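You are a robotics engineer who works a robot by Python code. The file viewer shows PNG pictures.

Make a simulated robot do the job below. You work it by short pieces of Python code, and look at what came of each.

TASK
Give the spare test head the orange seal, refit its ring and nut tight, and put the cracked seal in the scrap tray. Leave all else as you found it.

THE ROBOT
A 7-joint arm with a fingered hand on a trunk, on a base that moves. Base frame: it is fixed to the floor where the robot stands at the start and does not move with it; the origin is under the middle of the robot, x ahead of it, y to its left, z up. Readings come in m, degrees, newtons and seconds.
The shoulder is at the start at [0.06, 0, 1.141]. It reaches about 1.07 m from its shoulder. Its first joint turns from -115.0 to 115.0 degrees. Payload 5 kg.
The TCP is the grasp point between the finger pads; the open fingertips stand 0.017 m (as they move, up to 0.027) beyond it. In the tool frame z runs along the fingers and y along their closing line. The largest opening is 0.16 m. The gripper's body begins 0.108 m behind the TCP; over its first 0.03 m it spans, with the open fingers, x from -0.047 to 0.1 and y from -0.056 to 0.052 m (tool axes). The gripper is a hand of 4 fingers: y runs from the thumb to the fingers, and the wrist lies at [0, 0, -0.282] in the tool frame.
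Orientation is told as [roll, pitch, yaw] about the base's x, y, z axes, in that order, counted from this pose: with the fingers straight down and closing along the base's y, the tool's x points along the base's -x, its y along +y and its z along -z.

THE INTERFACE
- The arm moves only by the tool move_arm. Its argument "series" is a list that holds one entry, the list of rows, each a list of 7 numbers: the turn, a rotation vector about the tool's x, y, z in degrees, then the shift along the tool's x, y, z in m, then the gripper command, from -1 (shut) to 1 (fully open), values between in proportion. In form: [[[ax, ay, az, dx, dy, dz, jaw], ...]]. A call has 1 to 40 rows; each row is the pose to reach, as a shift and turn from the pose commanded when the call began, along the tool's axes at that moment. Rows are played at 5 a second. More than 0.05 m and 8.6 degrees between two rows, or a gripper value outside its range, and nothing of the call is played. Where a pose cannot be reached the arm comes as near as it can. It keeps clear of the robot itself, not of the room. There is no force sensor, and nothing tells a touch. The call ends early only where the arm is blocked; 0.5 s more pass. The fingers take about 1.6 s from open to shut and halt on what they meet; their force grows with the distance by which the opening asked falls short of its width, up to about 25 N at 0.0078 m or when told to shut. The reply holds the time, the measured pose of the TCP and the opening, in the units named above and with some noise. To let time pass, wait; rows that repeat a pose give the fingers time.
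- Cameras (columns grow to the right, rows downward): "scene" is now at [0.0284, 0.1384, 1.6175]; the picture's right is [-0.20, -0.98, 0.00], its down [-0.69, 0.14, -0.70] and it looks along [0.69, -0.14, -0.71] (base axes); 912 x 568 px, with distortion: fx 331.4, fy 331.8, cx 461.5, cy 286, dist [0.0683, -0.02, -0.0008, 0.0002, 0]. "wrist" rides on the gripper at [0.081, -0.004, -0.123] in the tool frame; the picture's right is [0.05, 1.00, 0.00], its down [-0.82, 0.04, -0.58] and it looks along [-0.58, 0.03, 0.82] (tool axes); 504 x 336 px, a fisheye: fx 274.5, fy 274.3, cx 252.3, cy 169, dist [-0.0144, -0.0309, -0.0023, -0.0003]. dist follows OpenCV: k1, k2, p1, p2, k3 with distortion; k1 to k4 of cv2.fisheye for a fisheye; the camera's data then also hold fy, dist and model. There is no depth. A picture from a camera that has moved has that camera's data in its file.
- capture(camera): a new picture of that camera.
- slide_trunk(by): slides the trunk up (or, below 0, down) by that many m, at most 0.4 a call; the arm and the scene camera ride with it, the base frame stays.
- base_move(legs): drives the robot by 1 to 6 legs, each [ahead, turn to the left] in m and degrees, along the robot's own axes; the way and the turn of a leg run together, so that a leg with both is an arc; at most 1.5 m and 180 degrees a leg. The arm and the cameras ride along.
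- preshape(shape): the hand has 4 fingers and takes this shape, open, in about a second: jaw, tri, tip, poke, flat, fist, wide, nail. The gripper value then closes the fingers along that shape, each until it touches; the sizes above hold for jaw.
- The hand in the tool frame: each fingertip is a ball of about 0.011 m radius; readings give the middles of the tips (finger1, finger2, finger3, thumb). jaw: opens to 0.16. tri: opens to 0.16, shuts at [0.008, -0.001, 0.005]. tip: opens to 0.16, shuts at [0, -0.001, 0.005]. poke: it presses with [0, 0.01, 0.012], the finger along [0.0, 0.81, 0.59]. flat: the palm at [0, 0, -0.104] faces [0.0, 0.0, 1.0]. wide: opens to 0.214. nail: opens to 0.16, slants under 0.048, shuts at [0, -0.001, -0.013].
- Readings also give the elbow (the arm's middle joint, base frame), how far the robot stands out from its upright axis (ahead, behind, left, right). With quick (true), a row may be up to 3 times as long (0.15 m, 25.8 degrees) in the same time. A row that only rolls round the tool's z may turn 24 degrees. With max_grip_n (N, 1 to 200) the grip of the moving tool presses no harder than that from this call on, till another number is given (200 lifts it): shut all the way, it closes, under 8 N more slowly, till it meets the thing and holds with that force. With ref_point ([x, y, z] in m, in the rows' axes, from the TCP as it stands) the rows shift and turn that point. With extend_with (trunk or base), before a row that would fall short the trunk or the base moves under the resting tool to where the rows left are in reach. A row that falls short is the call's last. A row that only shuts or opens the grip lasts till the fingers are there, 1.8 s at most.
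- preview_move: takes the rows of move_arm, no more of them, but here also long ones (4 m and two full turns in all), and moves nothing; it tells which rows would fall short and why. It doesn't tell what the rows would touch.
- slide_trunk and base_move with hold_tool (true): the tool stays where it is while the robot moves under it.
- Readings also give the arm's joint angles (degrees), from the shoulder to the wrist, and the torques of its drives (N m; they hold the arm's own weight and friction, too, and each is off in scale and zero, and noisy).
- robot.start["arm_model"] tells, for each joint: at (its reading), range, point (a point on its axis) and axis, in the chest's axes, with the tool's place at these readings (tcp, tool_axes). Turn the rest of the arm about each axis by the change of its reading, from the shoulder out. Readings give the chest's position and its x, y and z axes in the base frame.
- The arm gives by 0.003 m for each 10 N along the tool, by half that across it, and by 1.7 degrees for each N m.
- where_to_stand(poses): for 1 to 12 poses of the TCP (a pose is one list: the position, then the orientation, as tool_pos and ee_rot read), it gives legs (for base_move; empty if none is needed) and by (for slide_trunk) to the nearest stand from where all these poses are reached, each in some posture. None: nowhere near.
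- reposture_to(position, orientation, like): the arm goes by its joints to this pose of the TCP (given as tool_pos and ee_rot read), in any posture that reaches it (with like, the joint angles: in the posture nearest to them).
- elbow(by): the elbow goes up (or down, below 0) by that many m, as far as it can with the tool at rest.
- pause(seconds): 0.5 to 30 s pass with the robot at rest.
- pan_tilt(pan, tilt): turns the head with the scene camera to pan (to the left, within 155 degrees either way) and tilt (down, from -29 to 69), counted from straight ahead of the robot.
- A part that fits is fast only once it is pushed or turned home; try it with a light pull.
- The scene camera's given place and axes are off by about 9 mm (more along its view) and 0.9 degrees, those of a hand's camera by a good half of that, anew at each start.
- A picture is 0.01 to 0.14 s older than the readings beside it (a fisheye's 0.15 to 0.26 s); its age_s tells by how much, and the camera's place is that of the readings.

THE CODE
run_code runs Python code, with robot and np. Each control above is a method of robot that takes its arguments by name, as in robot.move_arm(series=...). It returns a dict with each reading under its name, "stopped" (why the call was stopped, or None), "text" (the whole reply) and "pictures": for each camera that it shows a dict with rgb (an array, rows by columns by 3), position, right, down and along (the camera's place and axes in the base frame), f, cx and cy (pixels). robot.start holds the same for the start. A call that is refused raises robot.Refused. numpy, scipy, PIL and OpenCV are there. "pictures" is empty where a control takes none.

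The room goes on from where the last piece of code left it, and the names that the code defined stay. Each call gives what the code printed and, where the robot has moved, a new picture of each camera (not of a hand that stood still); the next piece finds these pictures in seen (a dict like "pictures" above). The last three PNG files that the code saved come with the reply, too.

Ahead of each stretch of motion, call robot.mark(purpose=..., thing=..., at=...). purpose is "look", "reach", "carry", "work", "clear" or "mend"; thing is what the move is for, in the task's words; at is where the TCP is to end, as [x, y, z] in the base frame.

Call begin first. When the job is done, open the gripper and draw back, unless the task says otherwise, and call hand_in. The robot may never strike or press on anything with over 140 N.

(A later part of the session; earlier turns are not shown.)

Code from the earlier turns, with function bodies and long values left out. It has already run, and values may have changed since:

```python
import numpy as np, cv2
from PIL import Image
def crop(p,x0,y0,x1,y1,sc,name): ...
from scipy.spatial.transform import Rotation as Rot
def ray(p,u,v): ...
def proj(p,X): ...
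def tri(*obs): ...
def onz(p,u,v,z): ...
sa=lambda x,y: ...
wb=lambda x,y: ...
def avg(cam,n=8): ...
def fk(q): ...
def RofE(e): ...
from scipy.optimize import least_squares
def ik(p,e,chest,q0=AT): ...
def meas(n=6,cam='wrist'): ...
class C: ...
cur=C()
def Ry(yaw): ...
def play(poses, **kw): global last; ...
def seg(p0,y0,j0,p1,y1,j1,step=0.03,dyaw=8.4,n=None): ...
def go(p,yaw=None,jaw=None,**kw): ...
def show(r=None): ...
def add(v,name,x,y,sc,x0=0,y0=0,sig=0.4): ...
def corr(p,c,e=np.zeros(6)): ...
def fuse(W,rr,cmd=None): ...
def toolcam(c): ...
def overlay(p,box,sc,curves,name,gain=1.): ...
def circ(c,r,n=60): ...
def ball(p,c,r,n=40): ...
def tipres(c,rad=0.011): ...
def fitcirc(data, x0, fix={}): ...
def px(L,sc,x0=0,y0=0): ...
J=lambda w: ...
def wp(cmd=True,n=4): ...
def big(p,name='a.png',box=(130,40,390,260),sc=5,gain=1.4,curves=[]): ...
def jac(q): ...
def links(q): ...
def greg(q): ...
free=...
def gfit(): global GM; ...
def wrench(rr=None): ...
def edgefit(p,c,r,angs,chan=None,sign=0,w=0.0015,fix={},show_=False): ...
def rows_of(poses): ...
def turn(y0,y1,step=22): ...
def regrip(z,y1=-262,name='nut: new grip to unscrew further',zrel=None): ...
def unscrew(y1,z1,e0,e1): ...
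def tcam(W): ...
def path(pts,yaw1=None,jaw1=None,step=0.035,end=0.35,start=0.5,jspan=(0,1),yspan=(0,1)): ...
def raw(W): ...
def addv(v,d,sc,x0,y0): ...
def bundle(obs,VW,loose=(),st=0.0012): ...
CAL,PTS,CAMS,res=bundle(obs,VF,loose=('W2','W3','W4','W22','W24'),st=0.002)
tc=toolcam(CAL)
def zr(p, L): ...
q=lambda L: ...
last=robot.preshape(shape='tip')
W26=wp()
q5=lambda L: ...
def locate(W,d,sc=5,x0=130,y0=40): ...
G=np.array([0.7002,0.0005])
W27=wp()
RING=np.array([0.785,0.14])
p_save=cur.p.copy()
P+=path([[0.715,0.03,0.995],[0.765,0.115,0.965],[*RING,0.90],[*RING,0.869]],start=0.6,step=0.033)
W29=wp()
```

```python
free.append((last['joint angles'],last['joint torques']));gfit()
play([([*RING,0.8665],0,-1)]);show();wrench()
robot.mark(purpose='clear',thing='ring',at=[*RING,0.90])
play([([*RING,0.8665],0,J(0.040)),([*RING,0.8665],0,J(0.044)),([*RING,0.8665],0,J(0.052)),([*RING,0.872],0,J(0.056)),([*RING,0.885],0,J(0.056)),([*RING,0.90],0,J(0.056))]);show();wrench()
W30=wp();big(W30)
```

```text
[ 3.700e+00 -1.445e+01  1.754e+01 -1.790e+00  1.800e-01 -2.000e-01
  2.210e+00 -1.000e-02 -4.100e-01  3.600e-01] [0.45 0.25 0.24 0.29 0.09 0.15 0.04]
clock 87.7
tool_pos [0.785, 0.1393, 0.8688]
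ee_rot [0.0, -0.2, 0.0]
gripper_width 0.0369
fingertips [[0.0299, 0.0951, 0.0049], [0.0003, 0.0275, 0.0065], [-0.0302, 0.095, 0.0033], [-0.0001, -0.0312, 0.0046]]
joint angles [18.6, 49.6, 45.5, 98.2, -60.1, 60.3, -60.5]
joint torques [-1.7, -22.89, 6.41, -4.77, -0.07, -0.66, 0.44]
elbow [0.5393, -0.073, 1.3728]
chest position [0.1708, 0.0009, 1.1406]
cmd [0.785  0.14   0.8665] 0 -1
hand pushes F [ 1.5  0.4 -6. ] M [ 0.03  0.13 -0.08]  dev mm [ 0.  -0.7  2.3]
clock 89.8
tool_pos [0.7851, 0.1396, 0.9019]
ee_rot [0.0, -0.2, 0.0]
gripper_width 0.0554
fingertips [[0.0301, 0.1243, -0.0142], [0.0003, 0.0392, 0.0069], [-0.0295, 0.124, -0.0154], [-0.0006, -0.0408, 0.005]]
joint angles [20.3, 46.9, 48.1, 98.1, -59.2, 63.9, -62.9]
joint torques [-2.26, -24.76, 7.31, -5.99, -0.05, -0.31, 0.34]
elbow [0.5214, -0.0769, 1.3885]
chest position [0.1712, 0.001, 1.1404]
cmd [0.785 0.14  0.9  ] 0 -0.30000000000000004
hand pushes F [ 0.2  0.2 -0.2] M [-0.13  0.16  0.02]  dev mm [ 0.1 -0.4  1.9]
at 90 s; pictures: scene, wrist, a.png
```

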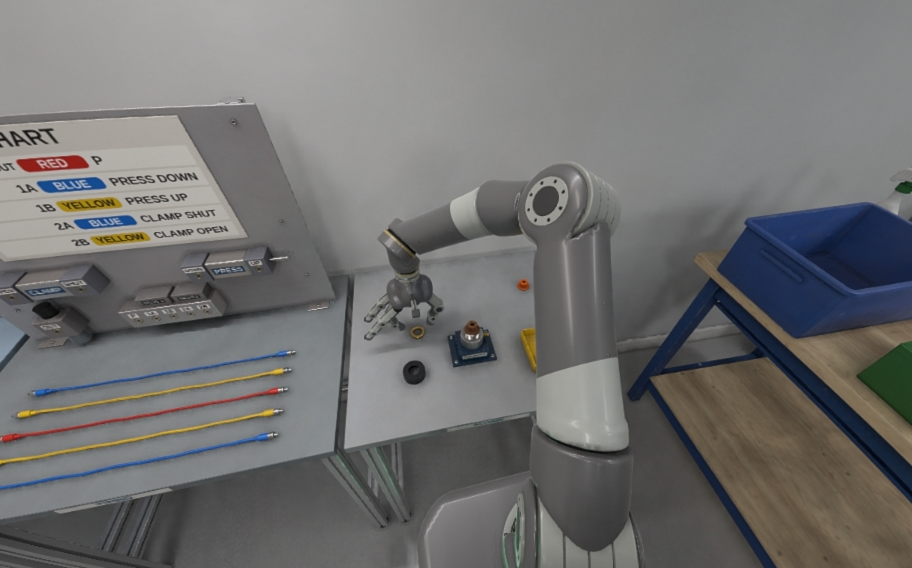

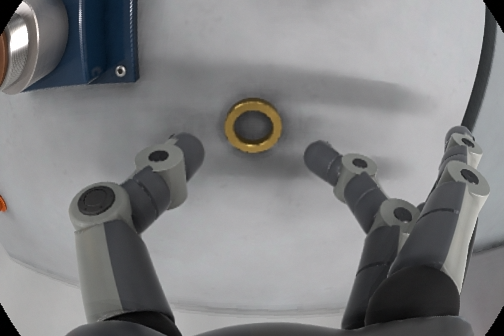

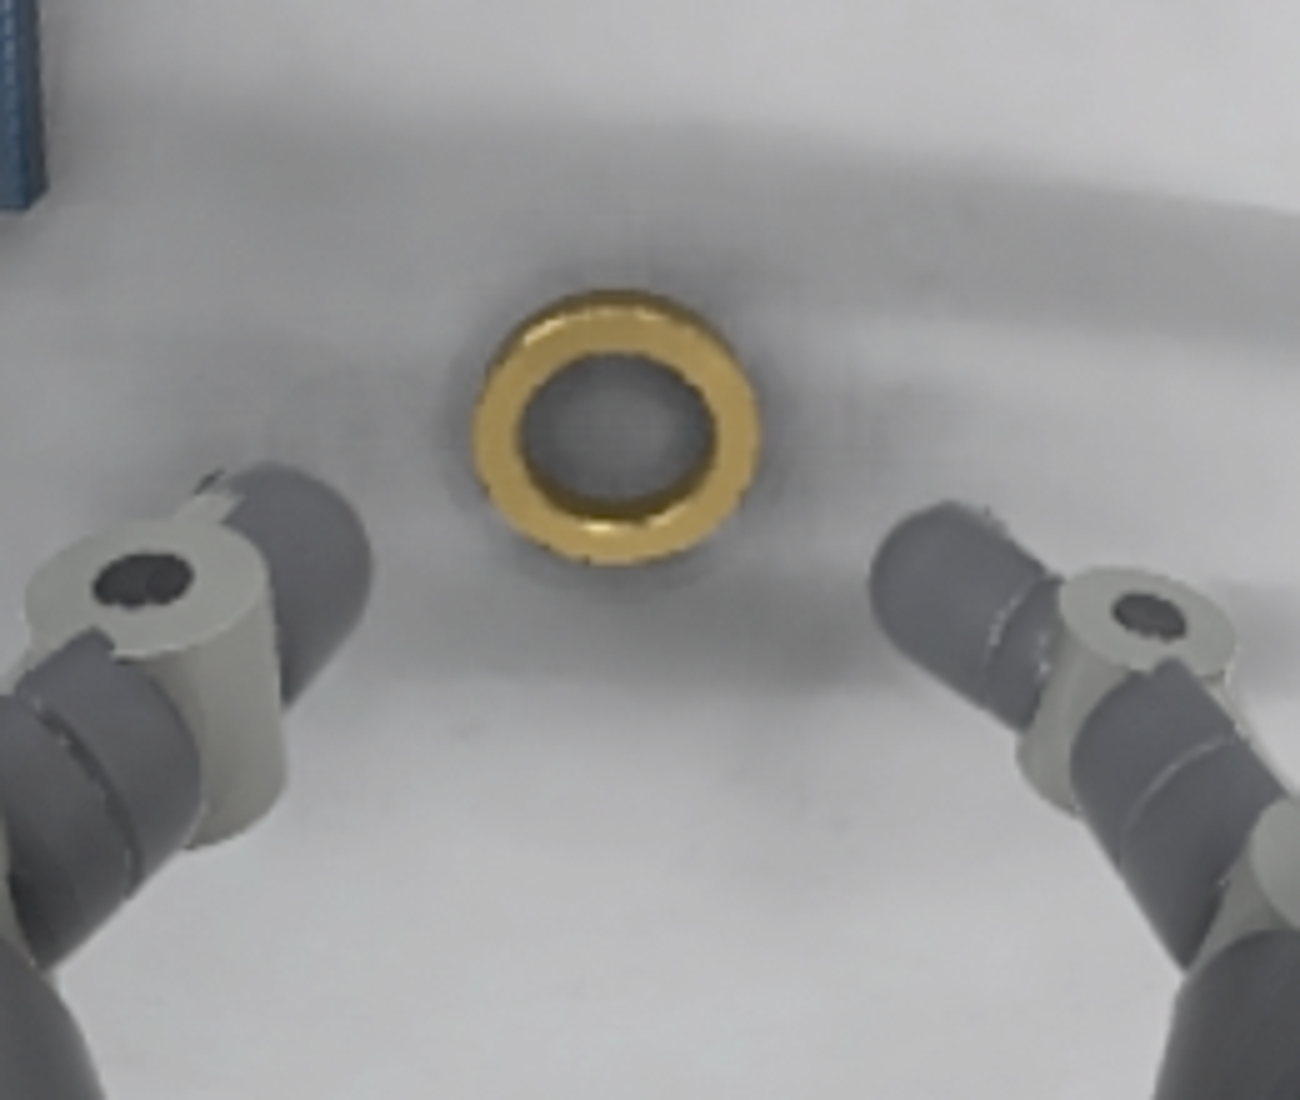

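```python
G=np.array([0.7002,0.0008])
robot.mark(purpose='reach',thing='cracked seal',at=[*G,0.957])
play(path([[0.775,0.125,0.96],[0.73,0.045,0.998],[*G,0.983],[*G,0.9575]],jaw1=J(0.046),step=0.033)+[([*G,0.9575],0,J(0.046))]);show();wrench()
W31=wp();big(W31)
```

```text
clock 92.0
tool_pos [0.7013, 0.0016, 0.9591]
ee_rot [0.0, -0.2, 0.1]
gripper_width 0.0479
fingertips [[0.0294, 0.1205, -0.0115], [-0.0005, 0.0343, 0.0059], [-0.0296, 0.1206, -0.0117], [0.0003, -0.0363, 0.0035]]
joint angles [46.4, 30.4, 56.1, 116.3, -48.8, 59.0, -77.7]
joint torques [-1.19, -17.88, 5.52, -5.9, 0.02, -0.44, 0.48]
elbow [0.4057, -0.1328, 1.4639]
chest position [0.1712, 0.0003, 1.1413]
cmd [7.002e-01 8.000e-04 9.575e-01] 0 -0.42500000000000004
hand pushes F [-0.9 -0.5  0.3] M [ 0.06 -0.2  -0.12]  dev mm [1.1 0.8 1.6]
at 92 s; pictures: scene, wrist, a.png
```

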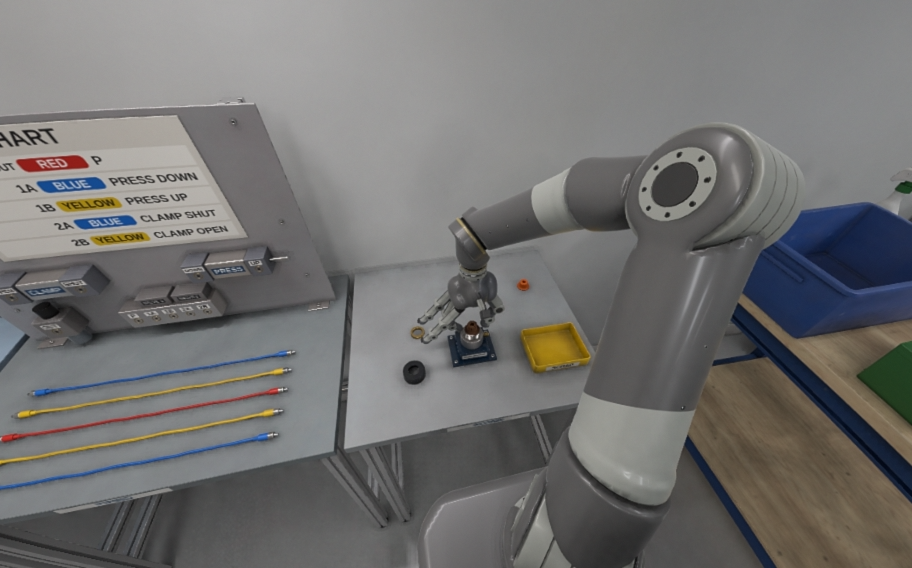

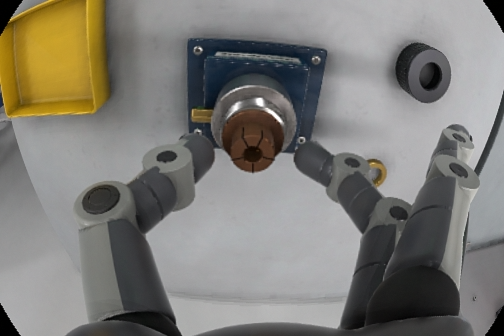

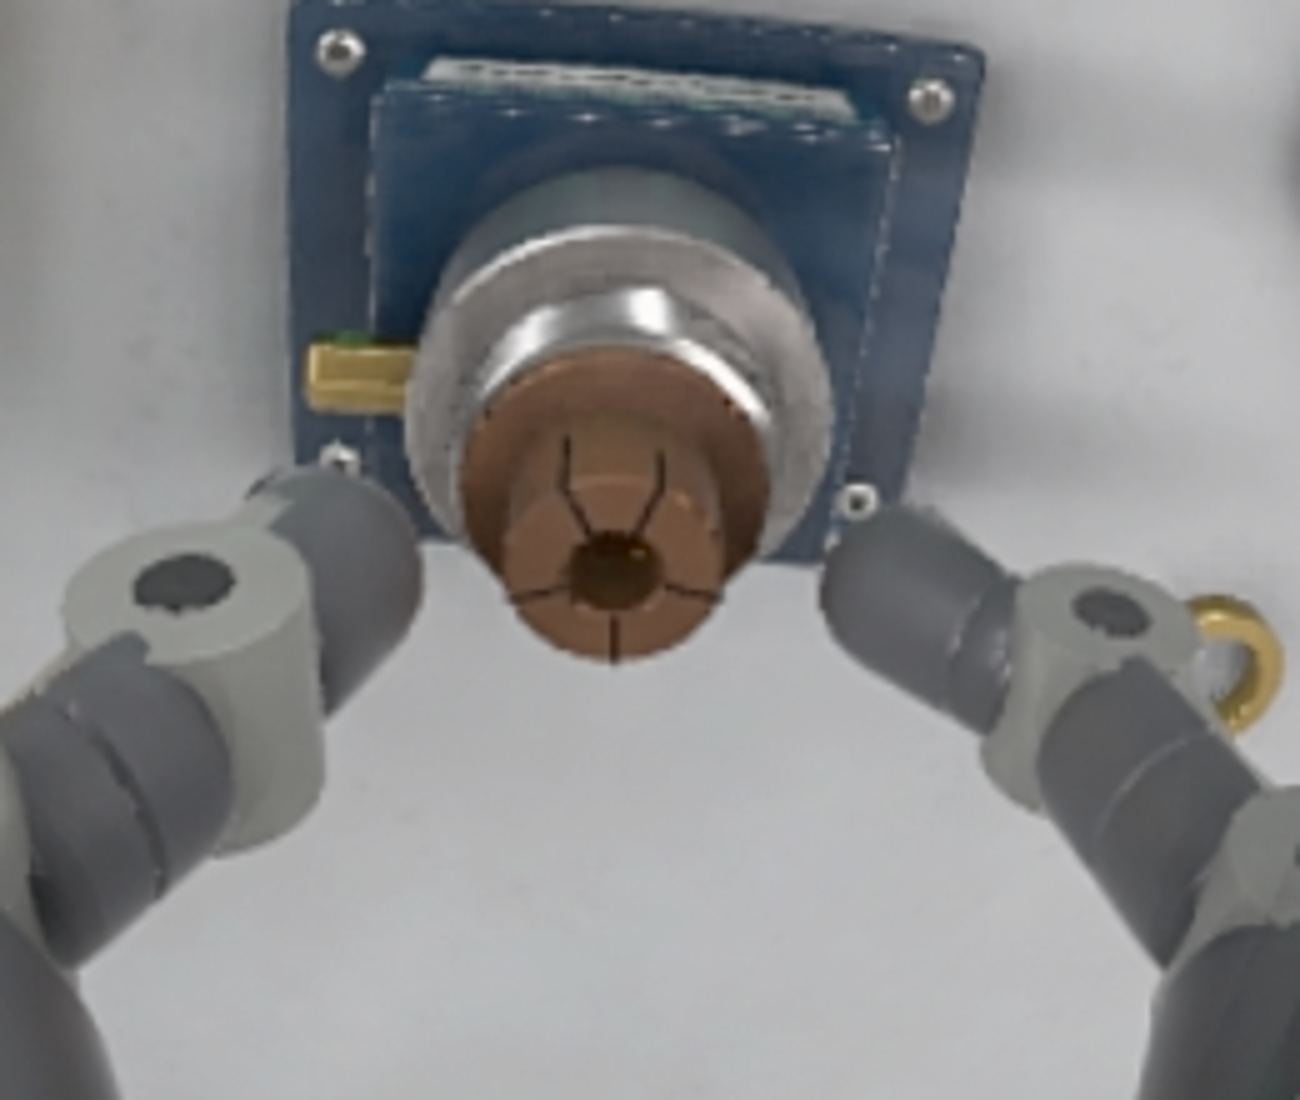

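```python
L31=locate(W31,dict(FR=(340,51),FL=(930,101),BR=(338,462),BL=(856,501),old=(613,570)))
print('flange top',zr(L31,q5([(458,485),(480,420),(540,372),(615,356),(690,375),(750,425),(771,495),(755,560),(475,555)])))
print('flange bot',zr(L31,q5([(490,395),(545,357),(615,343),(685,358),(742,405)])))
print('neck base',zr(L31,q5([(520,455),(560,420),(615,408),(670,420),(708,460)])))
print('top',zr(L31,q5([(504,565),(530,505),(613,473),(700,510),(725,572),(695,632),(613,662),(530,628)])))
```

```text
tool by vision [0.7002 0.0018 0.9628] dev from cmd [0.  1.  5.3] rot [-0.14  0.03  0.09] res [-0.5 -0.8 -0.8  0.3 -0.2  0.2 -0.2 -0.4  1.   0.4]
flange top (array([0.9395, 0.0201]), np.float64(0.26))
flange bot (array([0.9351, 0.0201]), np.float64(0.3))
neck base (array([0.9397, 0.0134]), np.float64(0.25))
top (array([0.9562, 0.013 ]), np.float64(0.19))
at 92 s; pictures: none, as the robot has not moved
```

```python
G=np.array([0.7002,0.0005])
robot.mark(purpose='reach',thing='cracked seal',at=[*G,0.957])
play([([*G,0.957],0,J(0.04)),([*G,0.957],0,-1),([*G,0.957],0,-1)],max_grip_n=15);show();wrench()
W32=wp();big(W32,'b.png')
if 0.02<last['gripper_width']<0.03:
    robot.mark(purpose='work',thing='cracked seal: pull off',at=[*G,0.965])
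    play([([*G,z],0,-1) for z in(0.959,0.962,0.965,0.965)]);show();wrench()
    W33=wp();big(W33)
```

```text
clock 94.3
tool_pos [0.7014, 0.0016, 0.9593]
ee_rot [0.0, -0.2, 0.0]
gripper_width 0.0243
fingertips [[0.0302, 0.1085, -0.003], [-0.0002, 0.0195, 0.0043], [-0.0305, 0.1079, -0.0022], [-0.0005, -0.0234, 0.003]]
joint angles [46.4, 30.4, 56.1, 116.3, -48.8, 59.0, -77.6]
joint torques [-2.16, -17.6, 6.12, -6.39, -0.11, -0.36, 0.38]
elbow [0.4057, -0.1328, 1.4639]
chest position [0.1711, 0.0003, 1.1413]
cmd [7.002e-01 5.000e-04 9.570e-01] 0 -1
hand pushes F [-0.2  0.6  0.8] M [-0.24  0.   -0.01]  dev mm [1.2 1.1 2.3]
clock 95.4
tool_pos [0.699, 0.0011, 0.9649]
ee_rot [0.0, -0.2, 0.0]
gripper_width 0.0243
fingertips [[0.0306, 0.0954, 0.004], [-0.0002, 0.0195, 0.0043], [-0.0297, 0.0962, 0.0042], [-0.0005, -0.0234, 0.003]]
joint angles [46.9, 29.6, 56.8, 116.0, -48.1, 59.9, -78.6]
joint torques [-1.95, -17.97, 5.4, -6.8, -0.11, -0.38, 0.43]
elbow [0.3992, -0.134, 1.4655]
chest position [0.1712, 0.0003, 1.1413]
cmd [7.002e-01 5.000e-04 9.650e-01] 0 -1
hand pushes F [-0.4 -0.2  1.6] M [-0.13 -0.01 -0.07]  dev mm [-1.2  0.6 -0.1]
at 95 s; pictures: scene, wrist, b.png, a.png
```

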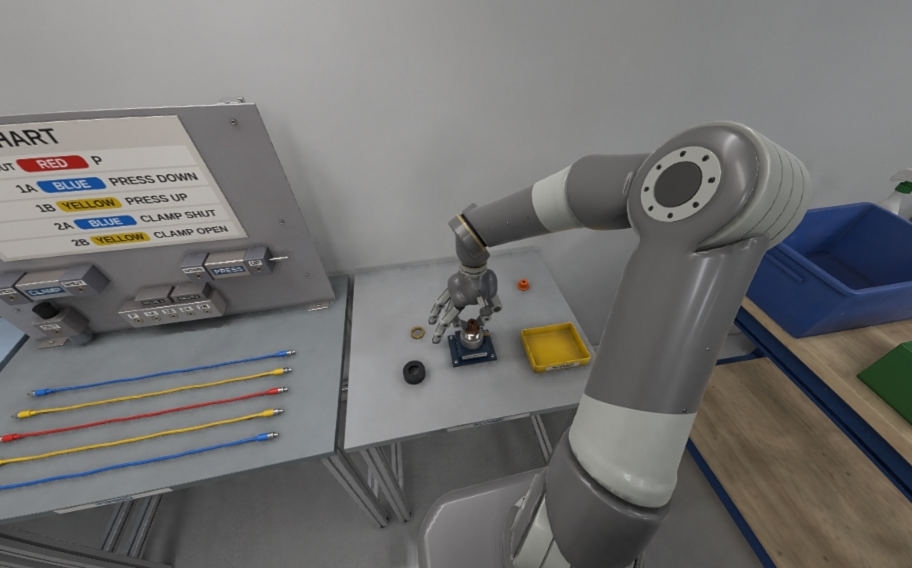

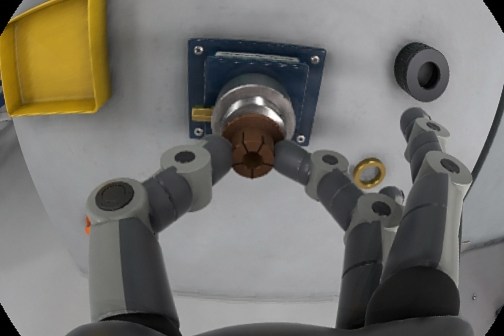

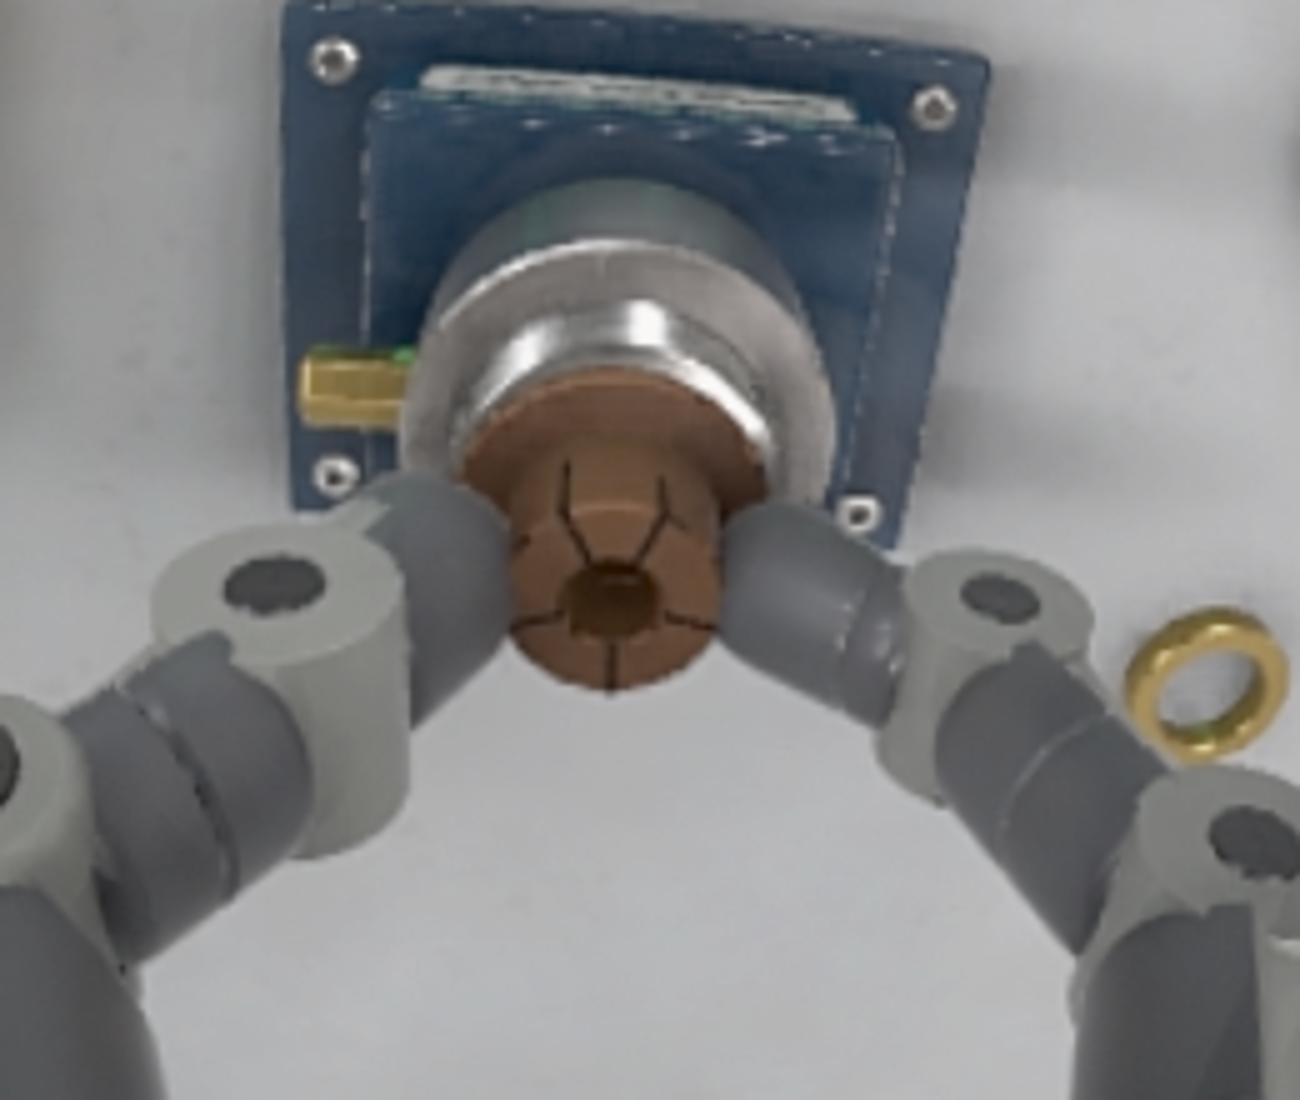

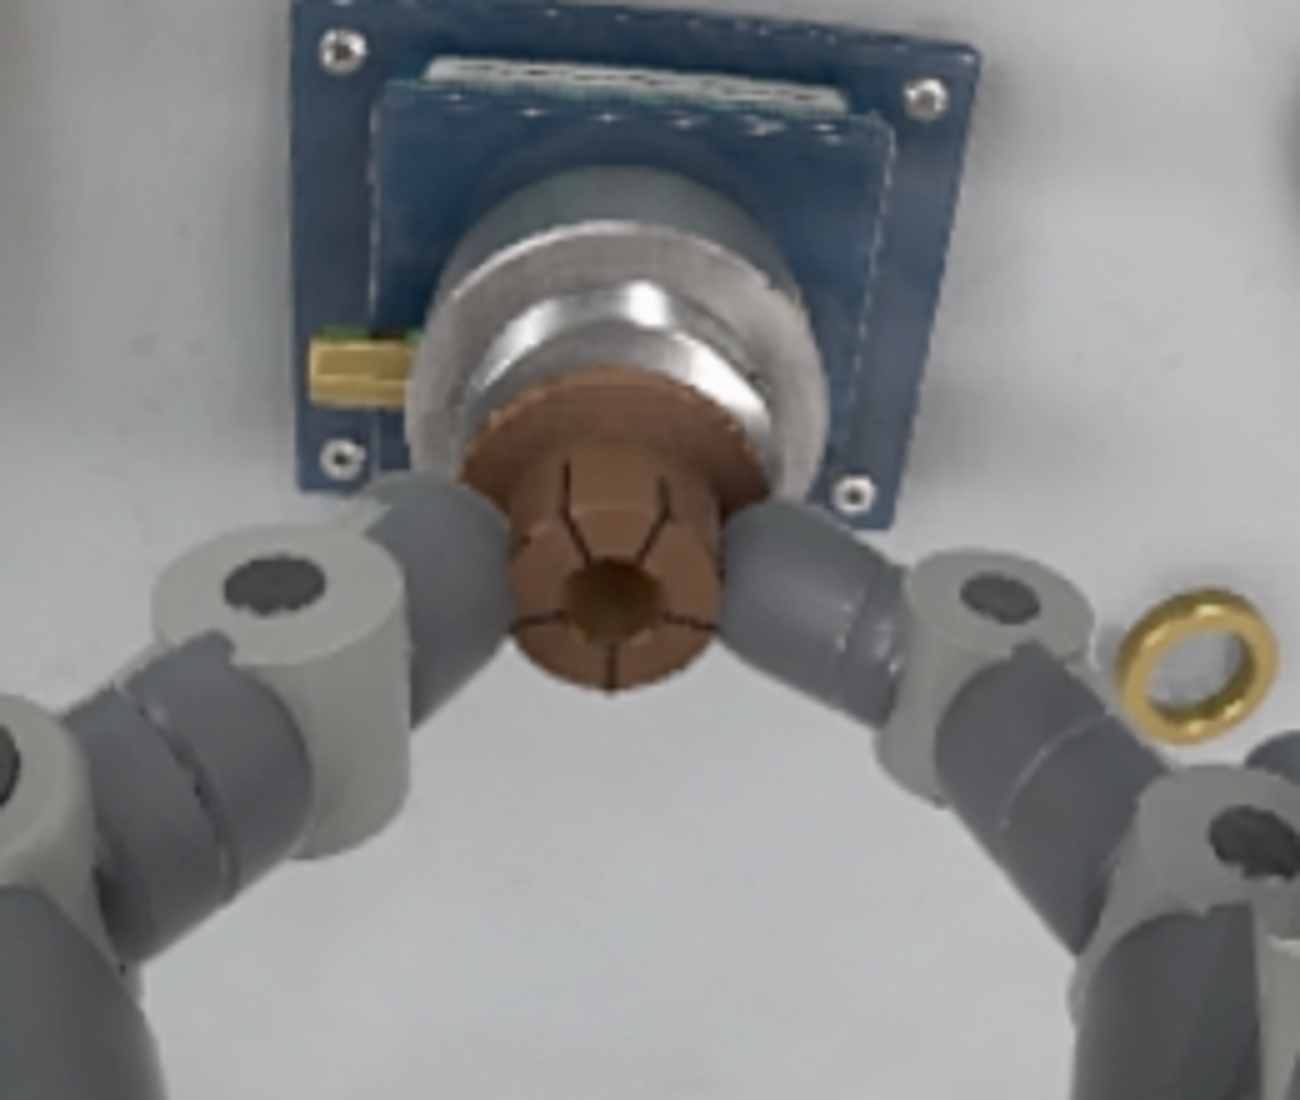

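```python
robot.mark(purpose='carry',thing='cracked seal',at=[0.66,-0.21,0.88])
play([([*G,z],0,-1) for z in(0.972,0.983,0.995,1.003)]);show();wrench()
W34=wp()
Image.fromarray(W34['rgb']).resize((1512,1008),Image.LANCZOS).save('a.png')
ob=[(CAMS['W0'],180+597/5-.5,100+172/5-.5),(CAMS['W2'],487/3-.5,480/3-.5)]
for n,a in dict(FL=[('W0',180+597/5,100+172/5),('W2',484/3,478/3)],BL=[('W0',180+545/5,100+454/5),('W1',180+612/5,40+302/5),('W2',724/3,492/3)],BR=[('W0',180+122/5,100+428/5),('W1',180+105/5,40+268/5),('W2',707/3,700/3)],FR=[('W0',180+118/5,100+132/5),('W2',510/3,683/3)]).items():
    print(n,tri(*[(CAMS[v],u-.5,w-.5) for v,u,w in a]))
```

```text
clock 96.6
tool_pos [0.7006, 0.0009, 1.0039]
ee_rot [0.0, -0.3, 0.1]
gripper_width 0.0243
fingertips [[0.0306, 0.0954, 0.004], [-0.0002, 0.0195, 0.0043], [-0.0307, 0.0944, 0.0043], [-0.0005, -0.0234, 0.003]]
joint angles [50.3, 26.6, 60.8, 114.2, -46.0, 64.9, -83.0]
joint torques [-2.2, -15.58, 4.85, -7.2, -0.11, -0.32, 0.38]
elbow [0.3805, -0.1252, 1.4799]
chest position [0.1711, 0.0004, 1.1417]
cmd [7.002e-01 5.000e-04 1.003e+00] 0 -1
hand pushes F [ 0.  -0.  -0.4] M [-0.13  0.15 -0.02]  dev mm [0.4 0.4 0.9]
FL (array([ 0.58975105, -0.13881838,  0.88420741]), [0.0004, 0.0004])
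BL (array([ 0.70548733, -0.14147308,  0.88179684]), [0.0007, 0.0008, 0.0003])
BR (array([ 0.70151279, -0.2909942 ,  0.88098382]), [0.0011, 0.0008, 0.0011])
FR (array([ 0.5833287 , -0.28654212,  0.88262632]), [0.0009, 0.0009])
at 97 s; pictures: scene, wrist, a.png
```

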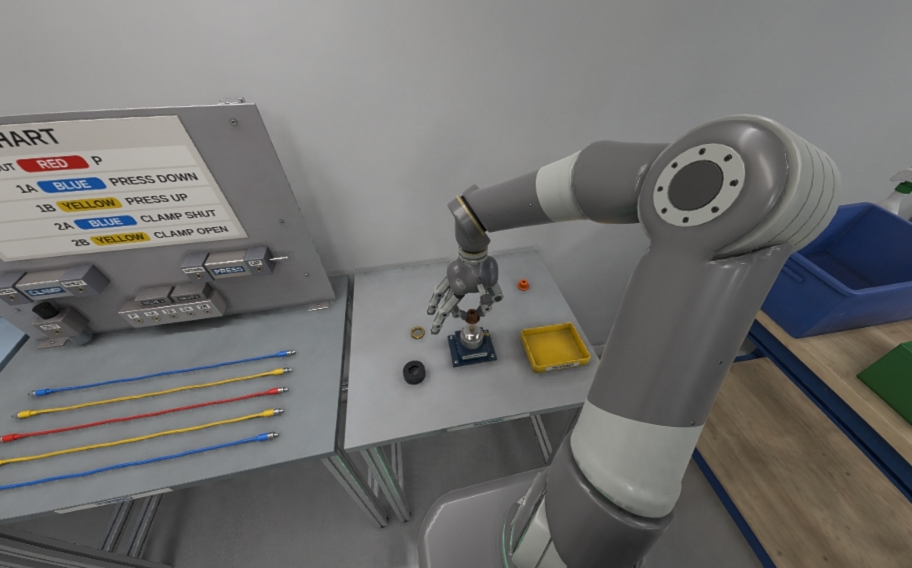

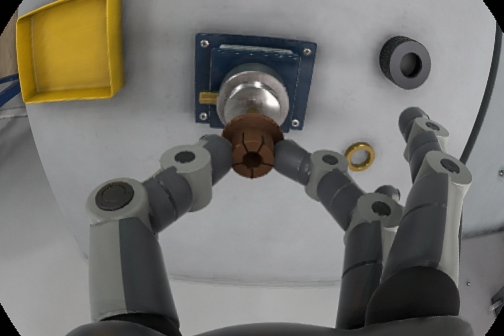

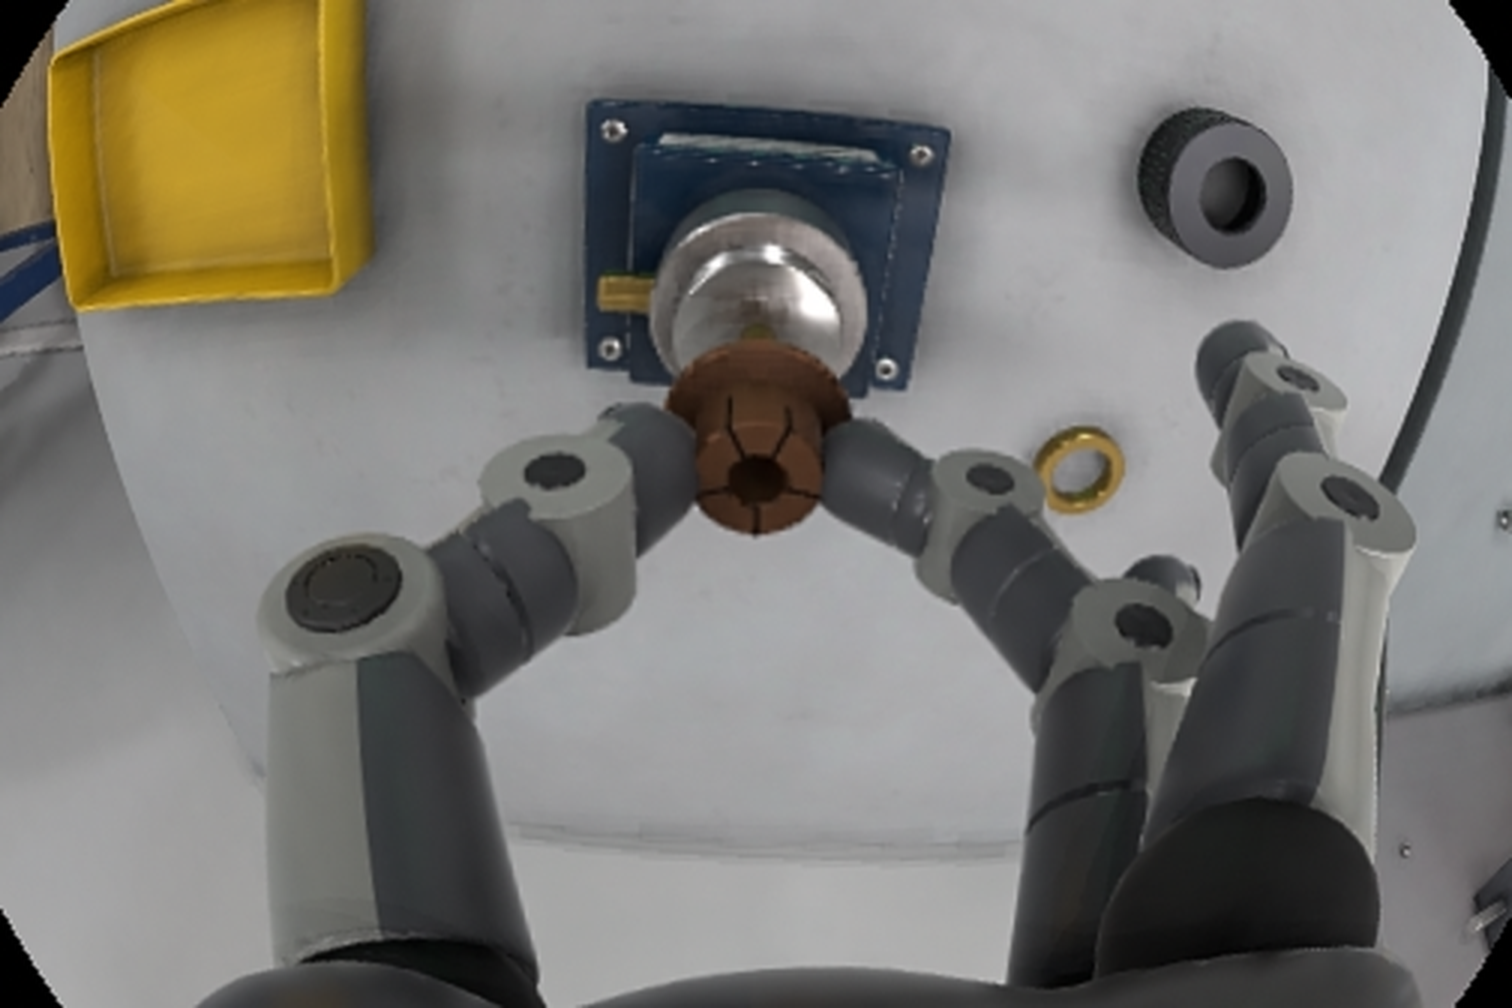

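```python
def onx(u,v,x):
    o,d=ray(tc,u,v);return (o+d*(x-o[0])/d[0]).round(4)
for n,(u,v),x in [('thumb DIP',(554,470),0.011),('thumb PIP',(343,585),0.013),('mid DIP',(990,479),0.011),('mid PIP',(1143,625),0.012),('f1 DIP',(1298,378),0.041),('f1 PIP',(1350,497),0.042)]:
    print(n,onx(u/3,v/3,x))
```

```text
thumb DIP [ 0.011  -0.0361 -0.0155]
thumb PIP [ 0.013  -0.0607 -0.0497]
mid DIP [ 0.011   0.0387 -0.0127]
mid PIP [ 0.012   0.0537 -0.0508]
f1 DIP [ 0.041   0.089  -0.0217]
f1 PIP [ 0.042   0.0721 -0.06  ]
at 97 s; pictures: none, as the robot has not moved
```

```python
TR=np.array([0.643,-0.215])
robot.mark(purpose='carry',thing='cracked seal',at=[*TR,0.877])
play(path([[0.675,-0.12,0.995],[0.647,-0.205,0.95],[*TR,0.91],[*TR,0.8775]],yaw1=-88,yspan=(0,0.87),step=0.033));show();wrench()
W35=wp()
Image.fromarray(W35['rgb']).resize((1512,1008),Image.LANCZOS).save('a.png')
S4=avg('scene',8);crop(S4,430,300,510,380,12,'b.png')
```

```text
clock 99.9
tool_pos [0.6424, -0.2154, 0.8778]
ee_rot [0.0, 0.0, -88.1]
gripper_width 0.0243
fingertips [[0.0306, 0.0954, 0.004], [-0.0002, 0.0195, 0.0043], [-0.0307, 0.0944, 0.0043], [-0.0005, -0.0234, 0.003]]
joint angles [55.6, 31.9, 32.8, 118.9, -39.4, 42.7, -16.7]
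joint torques [-1.57, -20.92, 4.14, -5.16, -0.06, -0.68, 0.39]
elbow [0.3817, -0.1777, 1.4521]
chest position [0.1702, 0.0002, 1.1429]
cmd [ 0.643  -0.215   0.8775] -88.0 -1.0
hand pushes F [0.1 0.  0. ] M [-0.12 -0.08 -0.02]  dev mm [-0.6 -0.4  0.3]
at 100 s; pictures: scene, wrist, a.png, b.png
```

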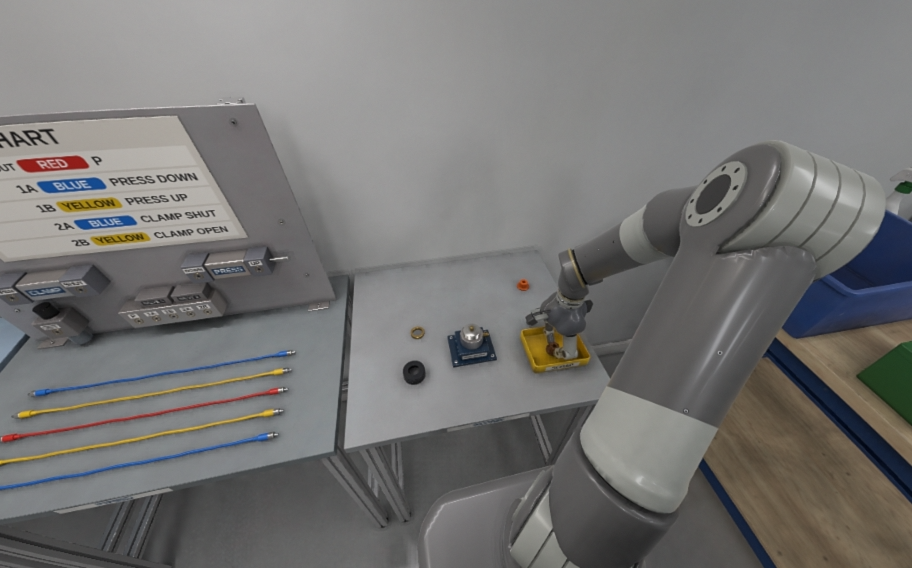

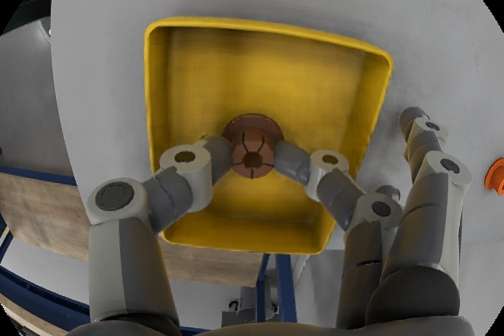

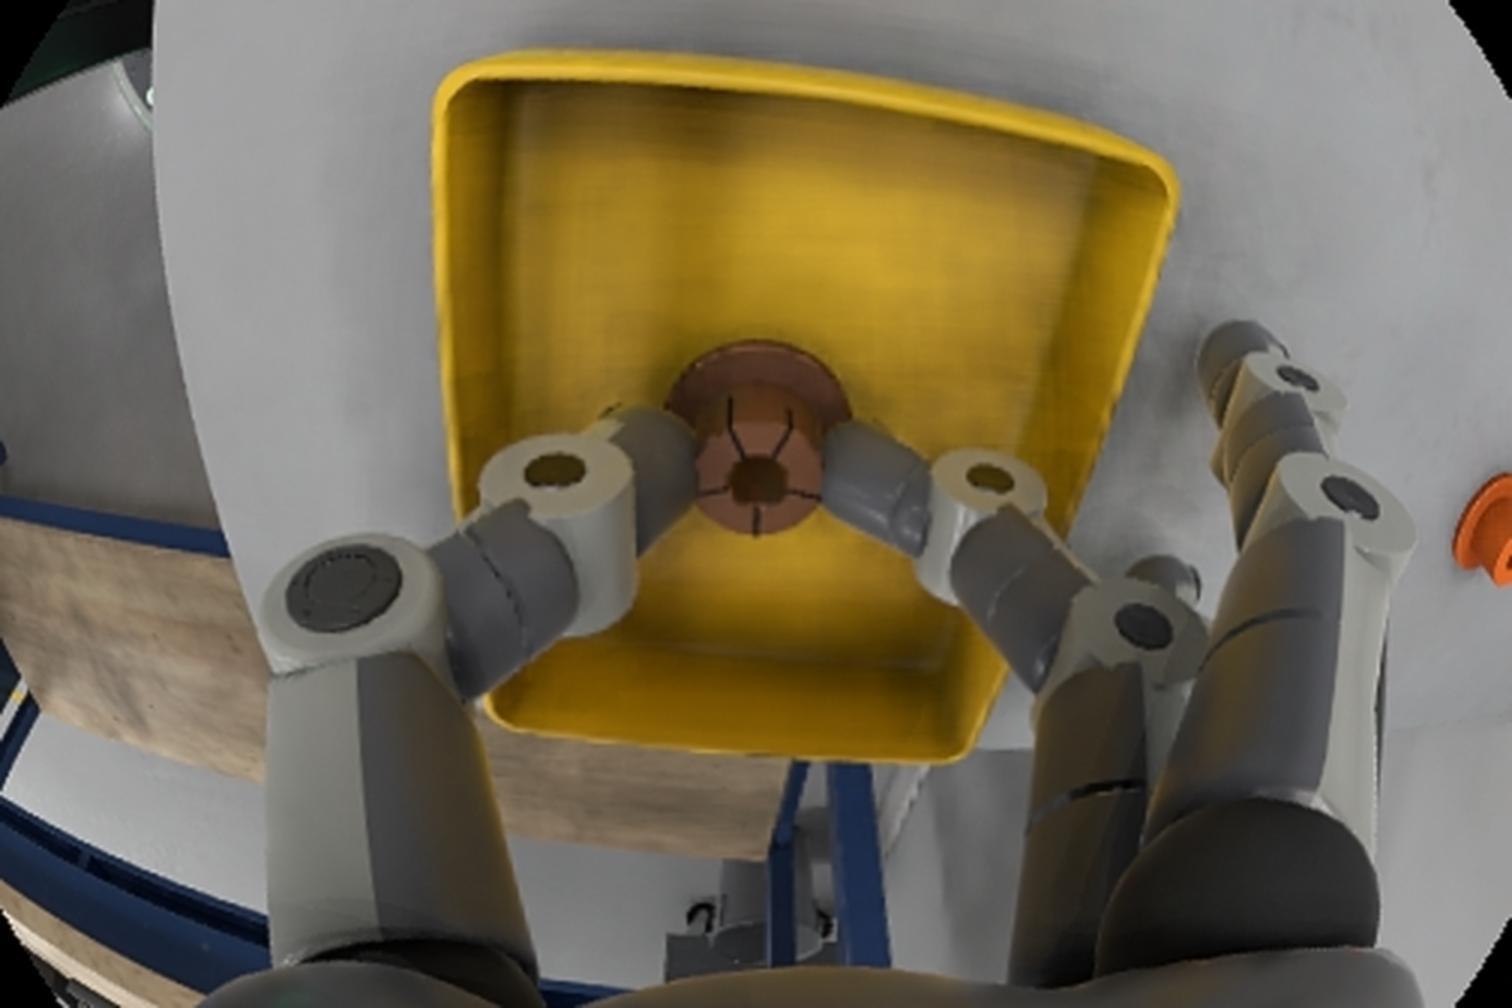

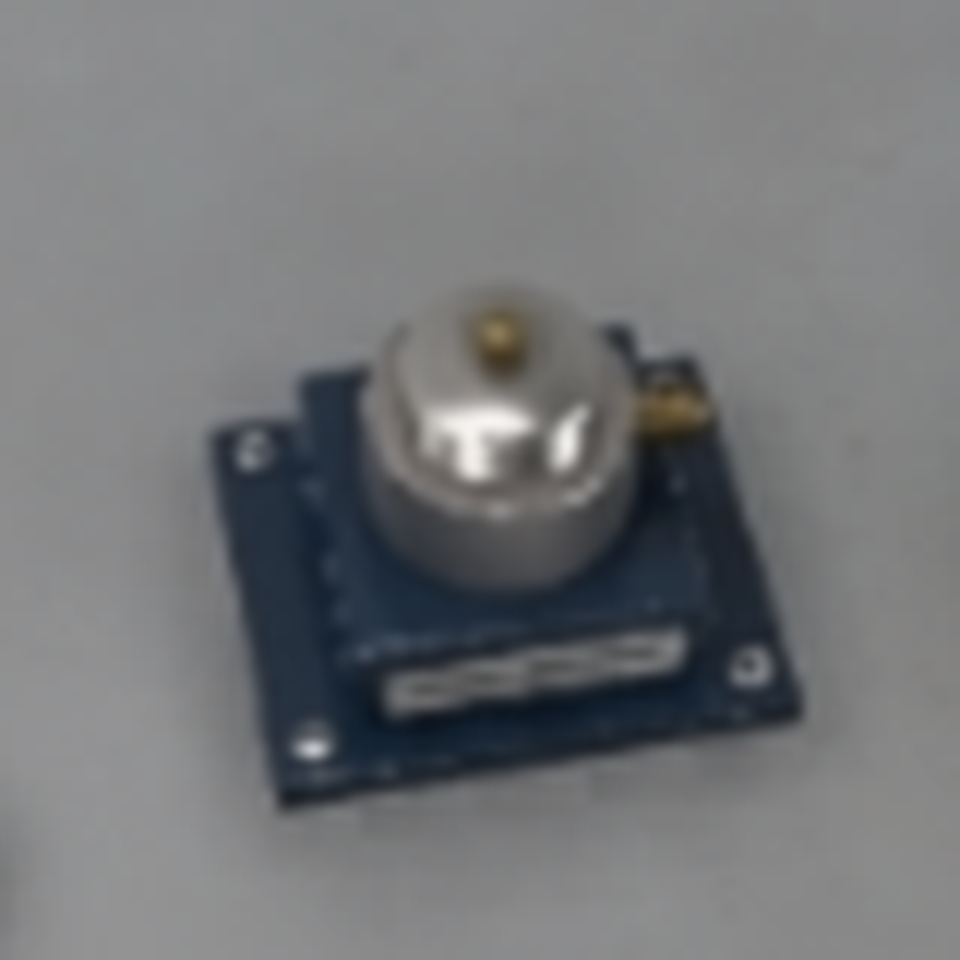

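```python
free.append((last['joint angles'],last['joint torques']));gfit()
robot.mark(purpose='clear',thing='cracked seal',at=[*TR,0.925])
play([([*TR,0.8765],-88,-1),([*TR,0.8765],-88,J(0.030)),([*TR,0.8765],-88,J(0.036)),([*TR,0.885],-88,J(0.036)),([*TR,0.905],-88,J(0.04))]);show()
NS=np.array([0.897,-0.2235])
robot.mark(purpose='reach',thing='orange seal',at=[*NS,0.874])
P=path([[0.665,-0.215,0.935],[0.78,-0.22,0.945],[0.875,-0.223,0.925],[*NS,0.90]],yaw1=0,jaw1=J(0.05),yspan=(0.08,0.95),step=0.033)
print(robot.preview_move(series=[rows_of(P)])['text'])
play(P+[P[-1]]*2);show();wrench()
W36=wp()
big(W36)
```

```text
[ 3.720e+00 -1.793e+01  2.103e+01 -1.770e+00  2.600e-01 -1.700e-01
  2.260e+00 -1.000e-02 -4.200e-01  3.700e-01] [0.44 0.23 0.24 0.28 0.1  0.15 0.04]
clock 101.9
tool_pos [0.6438, -0.2134, 0.9059]
ee_rot [0.1, 0.0, -88.0]
gripper_width 0.0383
fingertips [[0.0305, 0.124, -0.0138], [0.0001, 0.0297, 0.007], [-0.0298, 0.125, -0.0148], [-0.0003, -0.0325, 0.0037]]
joint angles [57.3, 28.7, 34.8, 118.7, -37.3, 46.2, -20.1]
joint torques [-1.93, -19.93, 3.54, -5.55, -0.1, -0.43, 0.4]
elbow [0.3654, -0.1713, 1.4669]
chest position [0.1705, 0.0002, 1.1428]
cmd [ 0.643 -0.215  0.905] -88 -0.5
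every row is in reach
fingertips at the last pose, as now bent (base frame): [[0.867, -0.1, 0.914], [0.897, -0.194, 0.894], [0.927, -0.099, 0.915], [0.897, -0.256, 0.896]]
clock 105.2
tool_pos [0.8976, -0.2222, 0.9002]
ee_rot [0.0, 0.1, 0.0]
gripper_width 0.0483
fingertips [[0.03, 0.1237, -0.0144], [0.0004, 0.0363, 0.0066], [-0.0298, 0.125, -0.0148], [0.0, -0.0367, 0.004]]
joint angles [39.1, 61.2, 41.5, 64.0, -61.8, 80.2, -112.0]
joint torques [-1.2, -32.83, 6.96, -6.8, 0.15, -0.49, 0.35]
elbow [0.5228, -0.2019, 1.3022]
chest position [0.1703, 0.0004, 1.1426]
cmd [ 0.897  -0.2235  0.9   ] 0.0 -0.375
hand pushes F [-0.3 -0.5  0.1] M [ 0.35 -0.16  0.01]  dev mm [0.6 1.3 0.2]
at 105 s; pictures: scene, wrist, a.png
```

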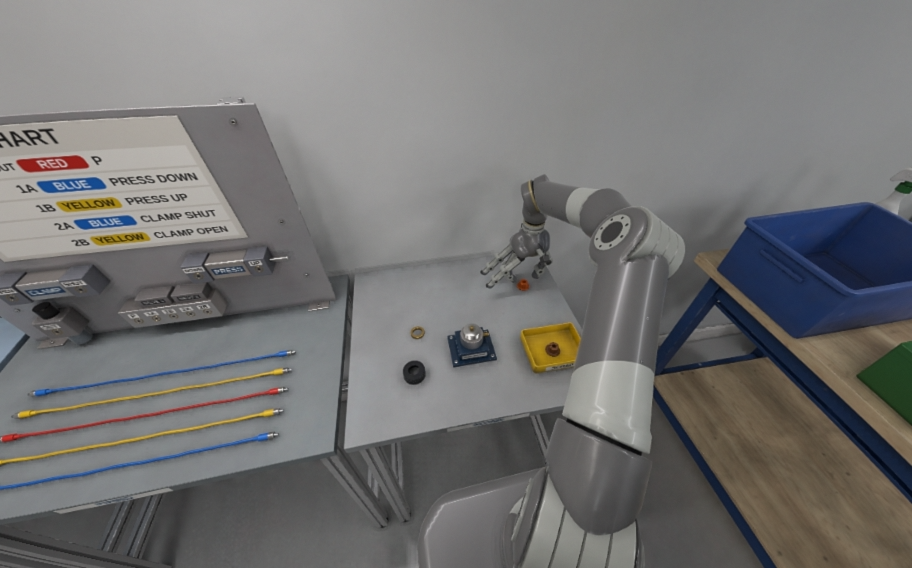

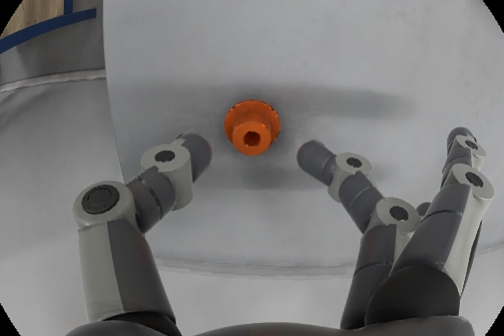

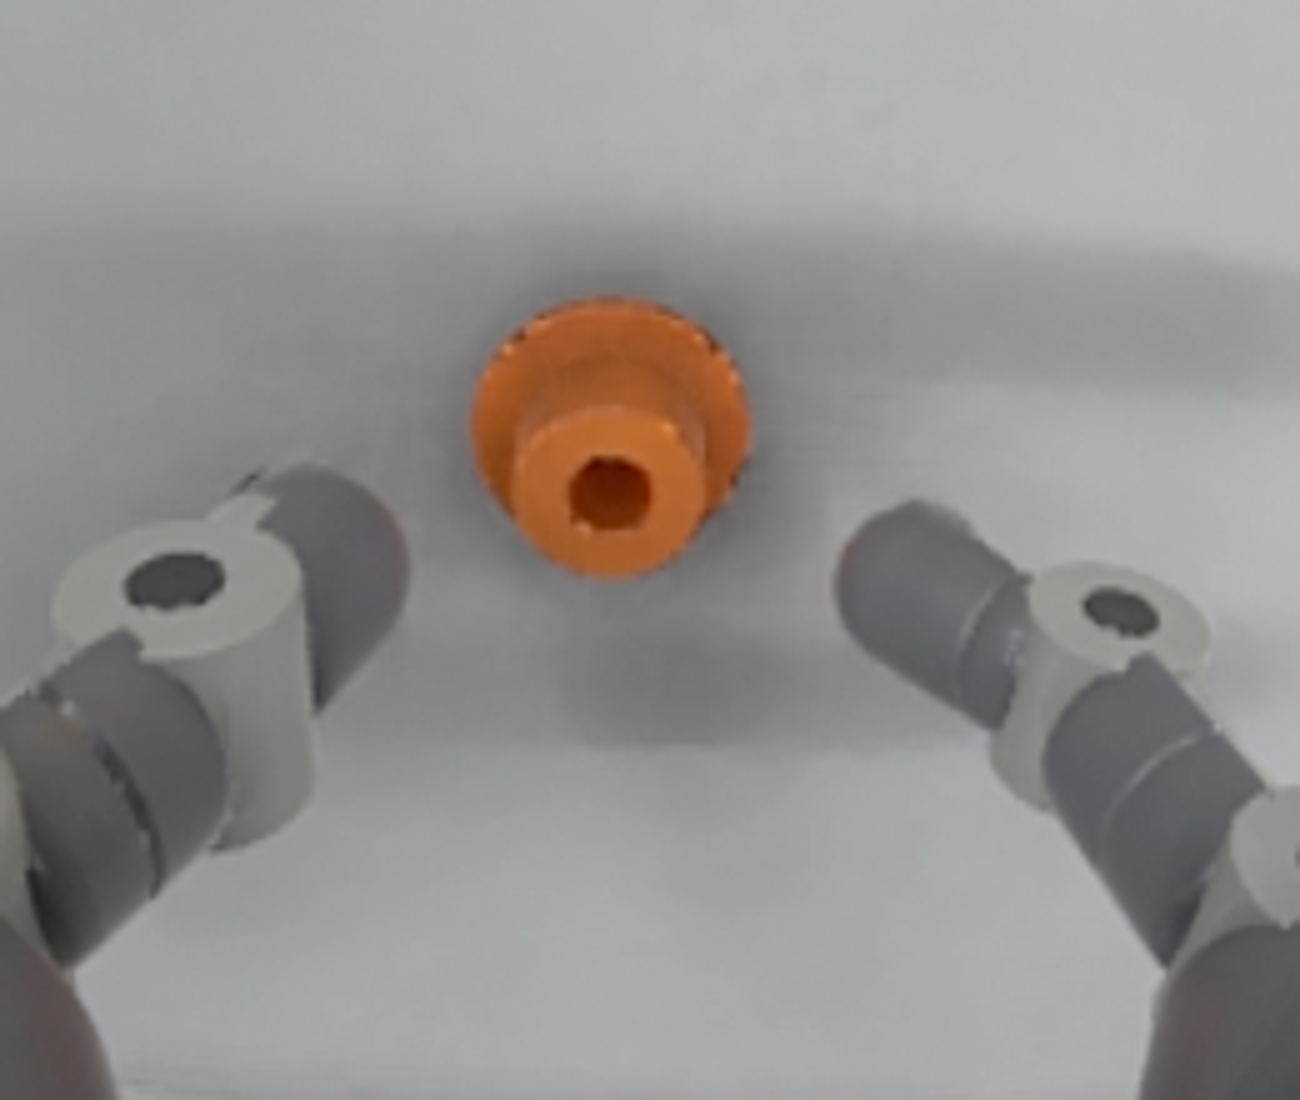

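```python
top=q5([(514,488),(540,432),(610,405),(682,435),(707,492),(680,552),(610,578),(540,550)])
fl=q5([(472,425),(492,365),(545,320),(612,304),(680,322),(732,370),(750,430),(735,485),(485,480)])
A=fitcirc([(W36,top)],[.9,-.22,.871,.013],{2:0.871});B=fitcirc([(W36,fl)],[.9,-.22,.8545,.02],{2:0.8545});print(A,B)
print(fitcirc([(W36,top)],[.9,-.22,.871,.013],{3:0.013}),fitcirc([(W36,fl)],[.9,-.22,.8545,.02],{3:0.0201}))
print('old in hand',fitcirc([(tc,q5([(510,590),(535,528),(611,499),(695,530),(722,598),(693,662),(611,691),(530,658)]))],[0,0,0,.013],{2:0.002}))
print(W36['tp'],W32['tp'])
```

```text
(array([ 0.8993, -0.2244,  0.871 ,  0.0129]), np.float64(0.14)) (array([ 0.8986, -0.2244,  0.8545,  0.0197]), np.float64(0.07))
(array([ 0.9002, -0.2244,  0.8694,  0.013 ]), np.float64(0.14)) (array([ 0.9003, -0.2243,  0.8511,  0.0201]), np.float64(0.07))
old in hand (array([-0.0007, -0.0013,  0.002 ,  0.0128]), np.float64(0.39))
[ 0.89734369 -0.22256357  0.89997767] [0.70049373 0.00100016 0.95829202]
at 105 s; pictures: none, as the robot has not moved
```

```python
NS=np.array([0.8987,-0.224])
robot.mark(purpose='reach',thing='orange seal',at=[*NS,0.8728])
play([([*NS,0.887],0,J(0.046)),([*NS,0.877],0,J(0.043)),([*NS,0.8728],0,J(0.04)),([*NS,0.8728],0,-1),([*NS,0.8728],0,-1)],max_grip_n=15);show();wrench()
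W37=wp();big(W37)
```

```text
clock 107.9
tool_pos [0.8984, -0.2233, 0.8721]
ee_rot [0.0, 0.0, 0.0]
gripper_width 0.0231
fingertips [[0.0303, 0.1079, -0.002], [0.0004, 0.0198, 0.0062], [-0.0306, 0.1071, -0.0012], [0.0003, -0.0238, 0.0033]]
joint angles [38.8, 63.3, 40.7, 64.0, -61.8, 77.5, -110.6]
joint torques [-1.82, -32.62, 6.87, -6.61, -0.05, -0.37, 0.31]
elbow [0.5285, -0.2065, 1.2908]
chest position [0.1704, 0.0003, 1.1426]
cmd [ 0.8987 -0.224   0.8728] 0 -1
hand pushes F [-0.4 -0.  -0.3] M [0.14 0.03 0.05]  dev mm [-0.3  0.7 -0.7]
at 108 s; pictures: scene, wrist, a.png
```

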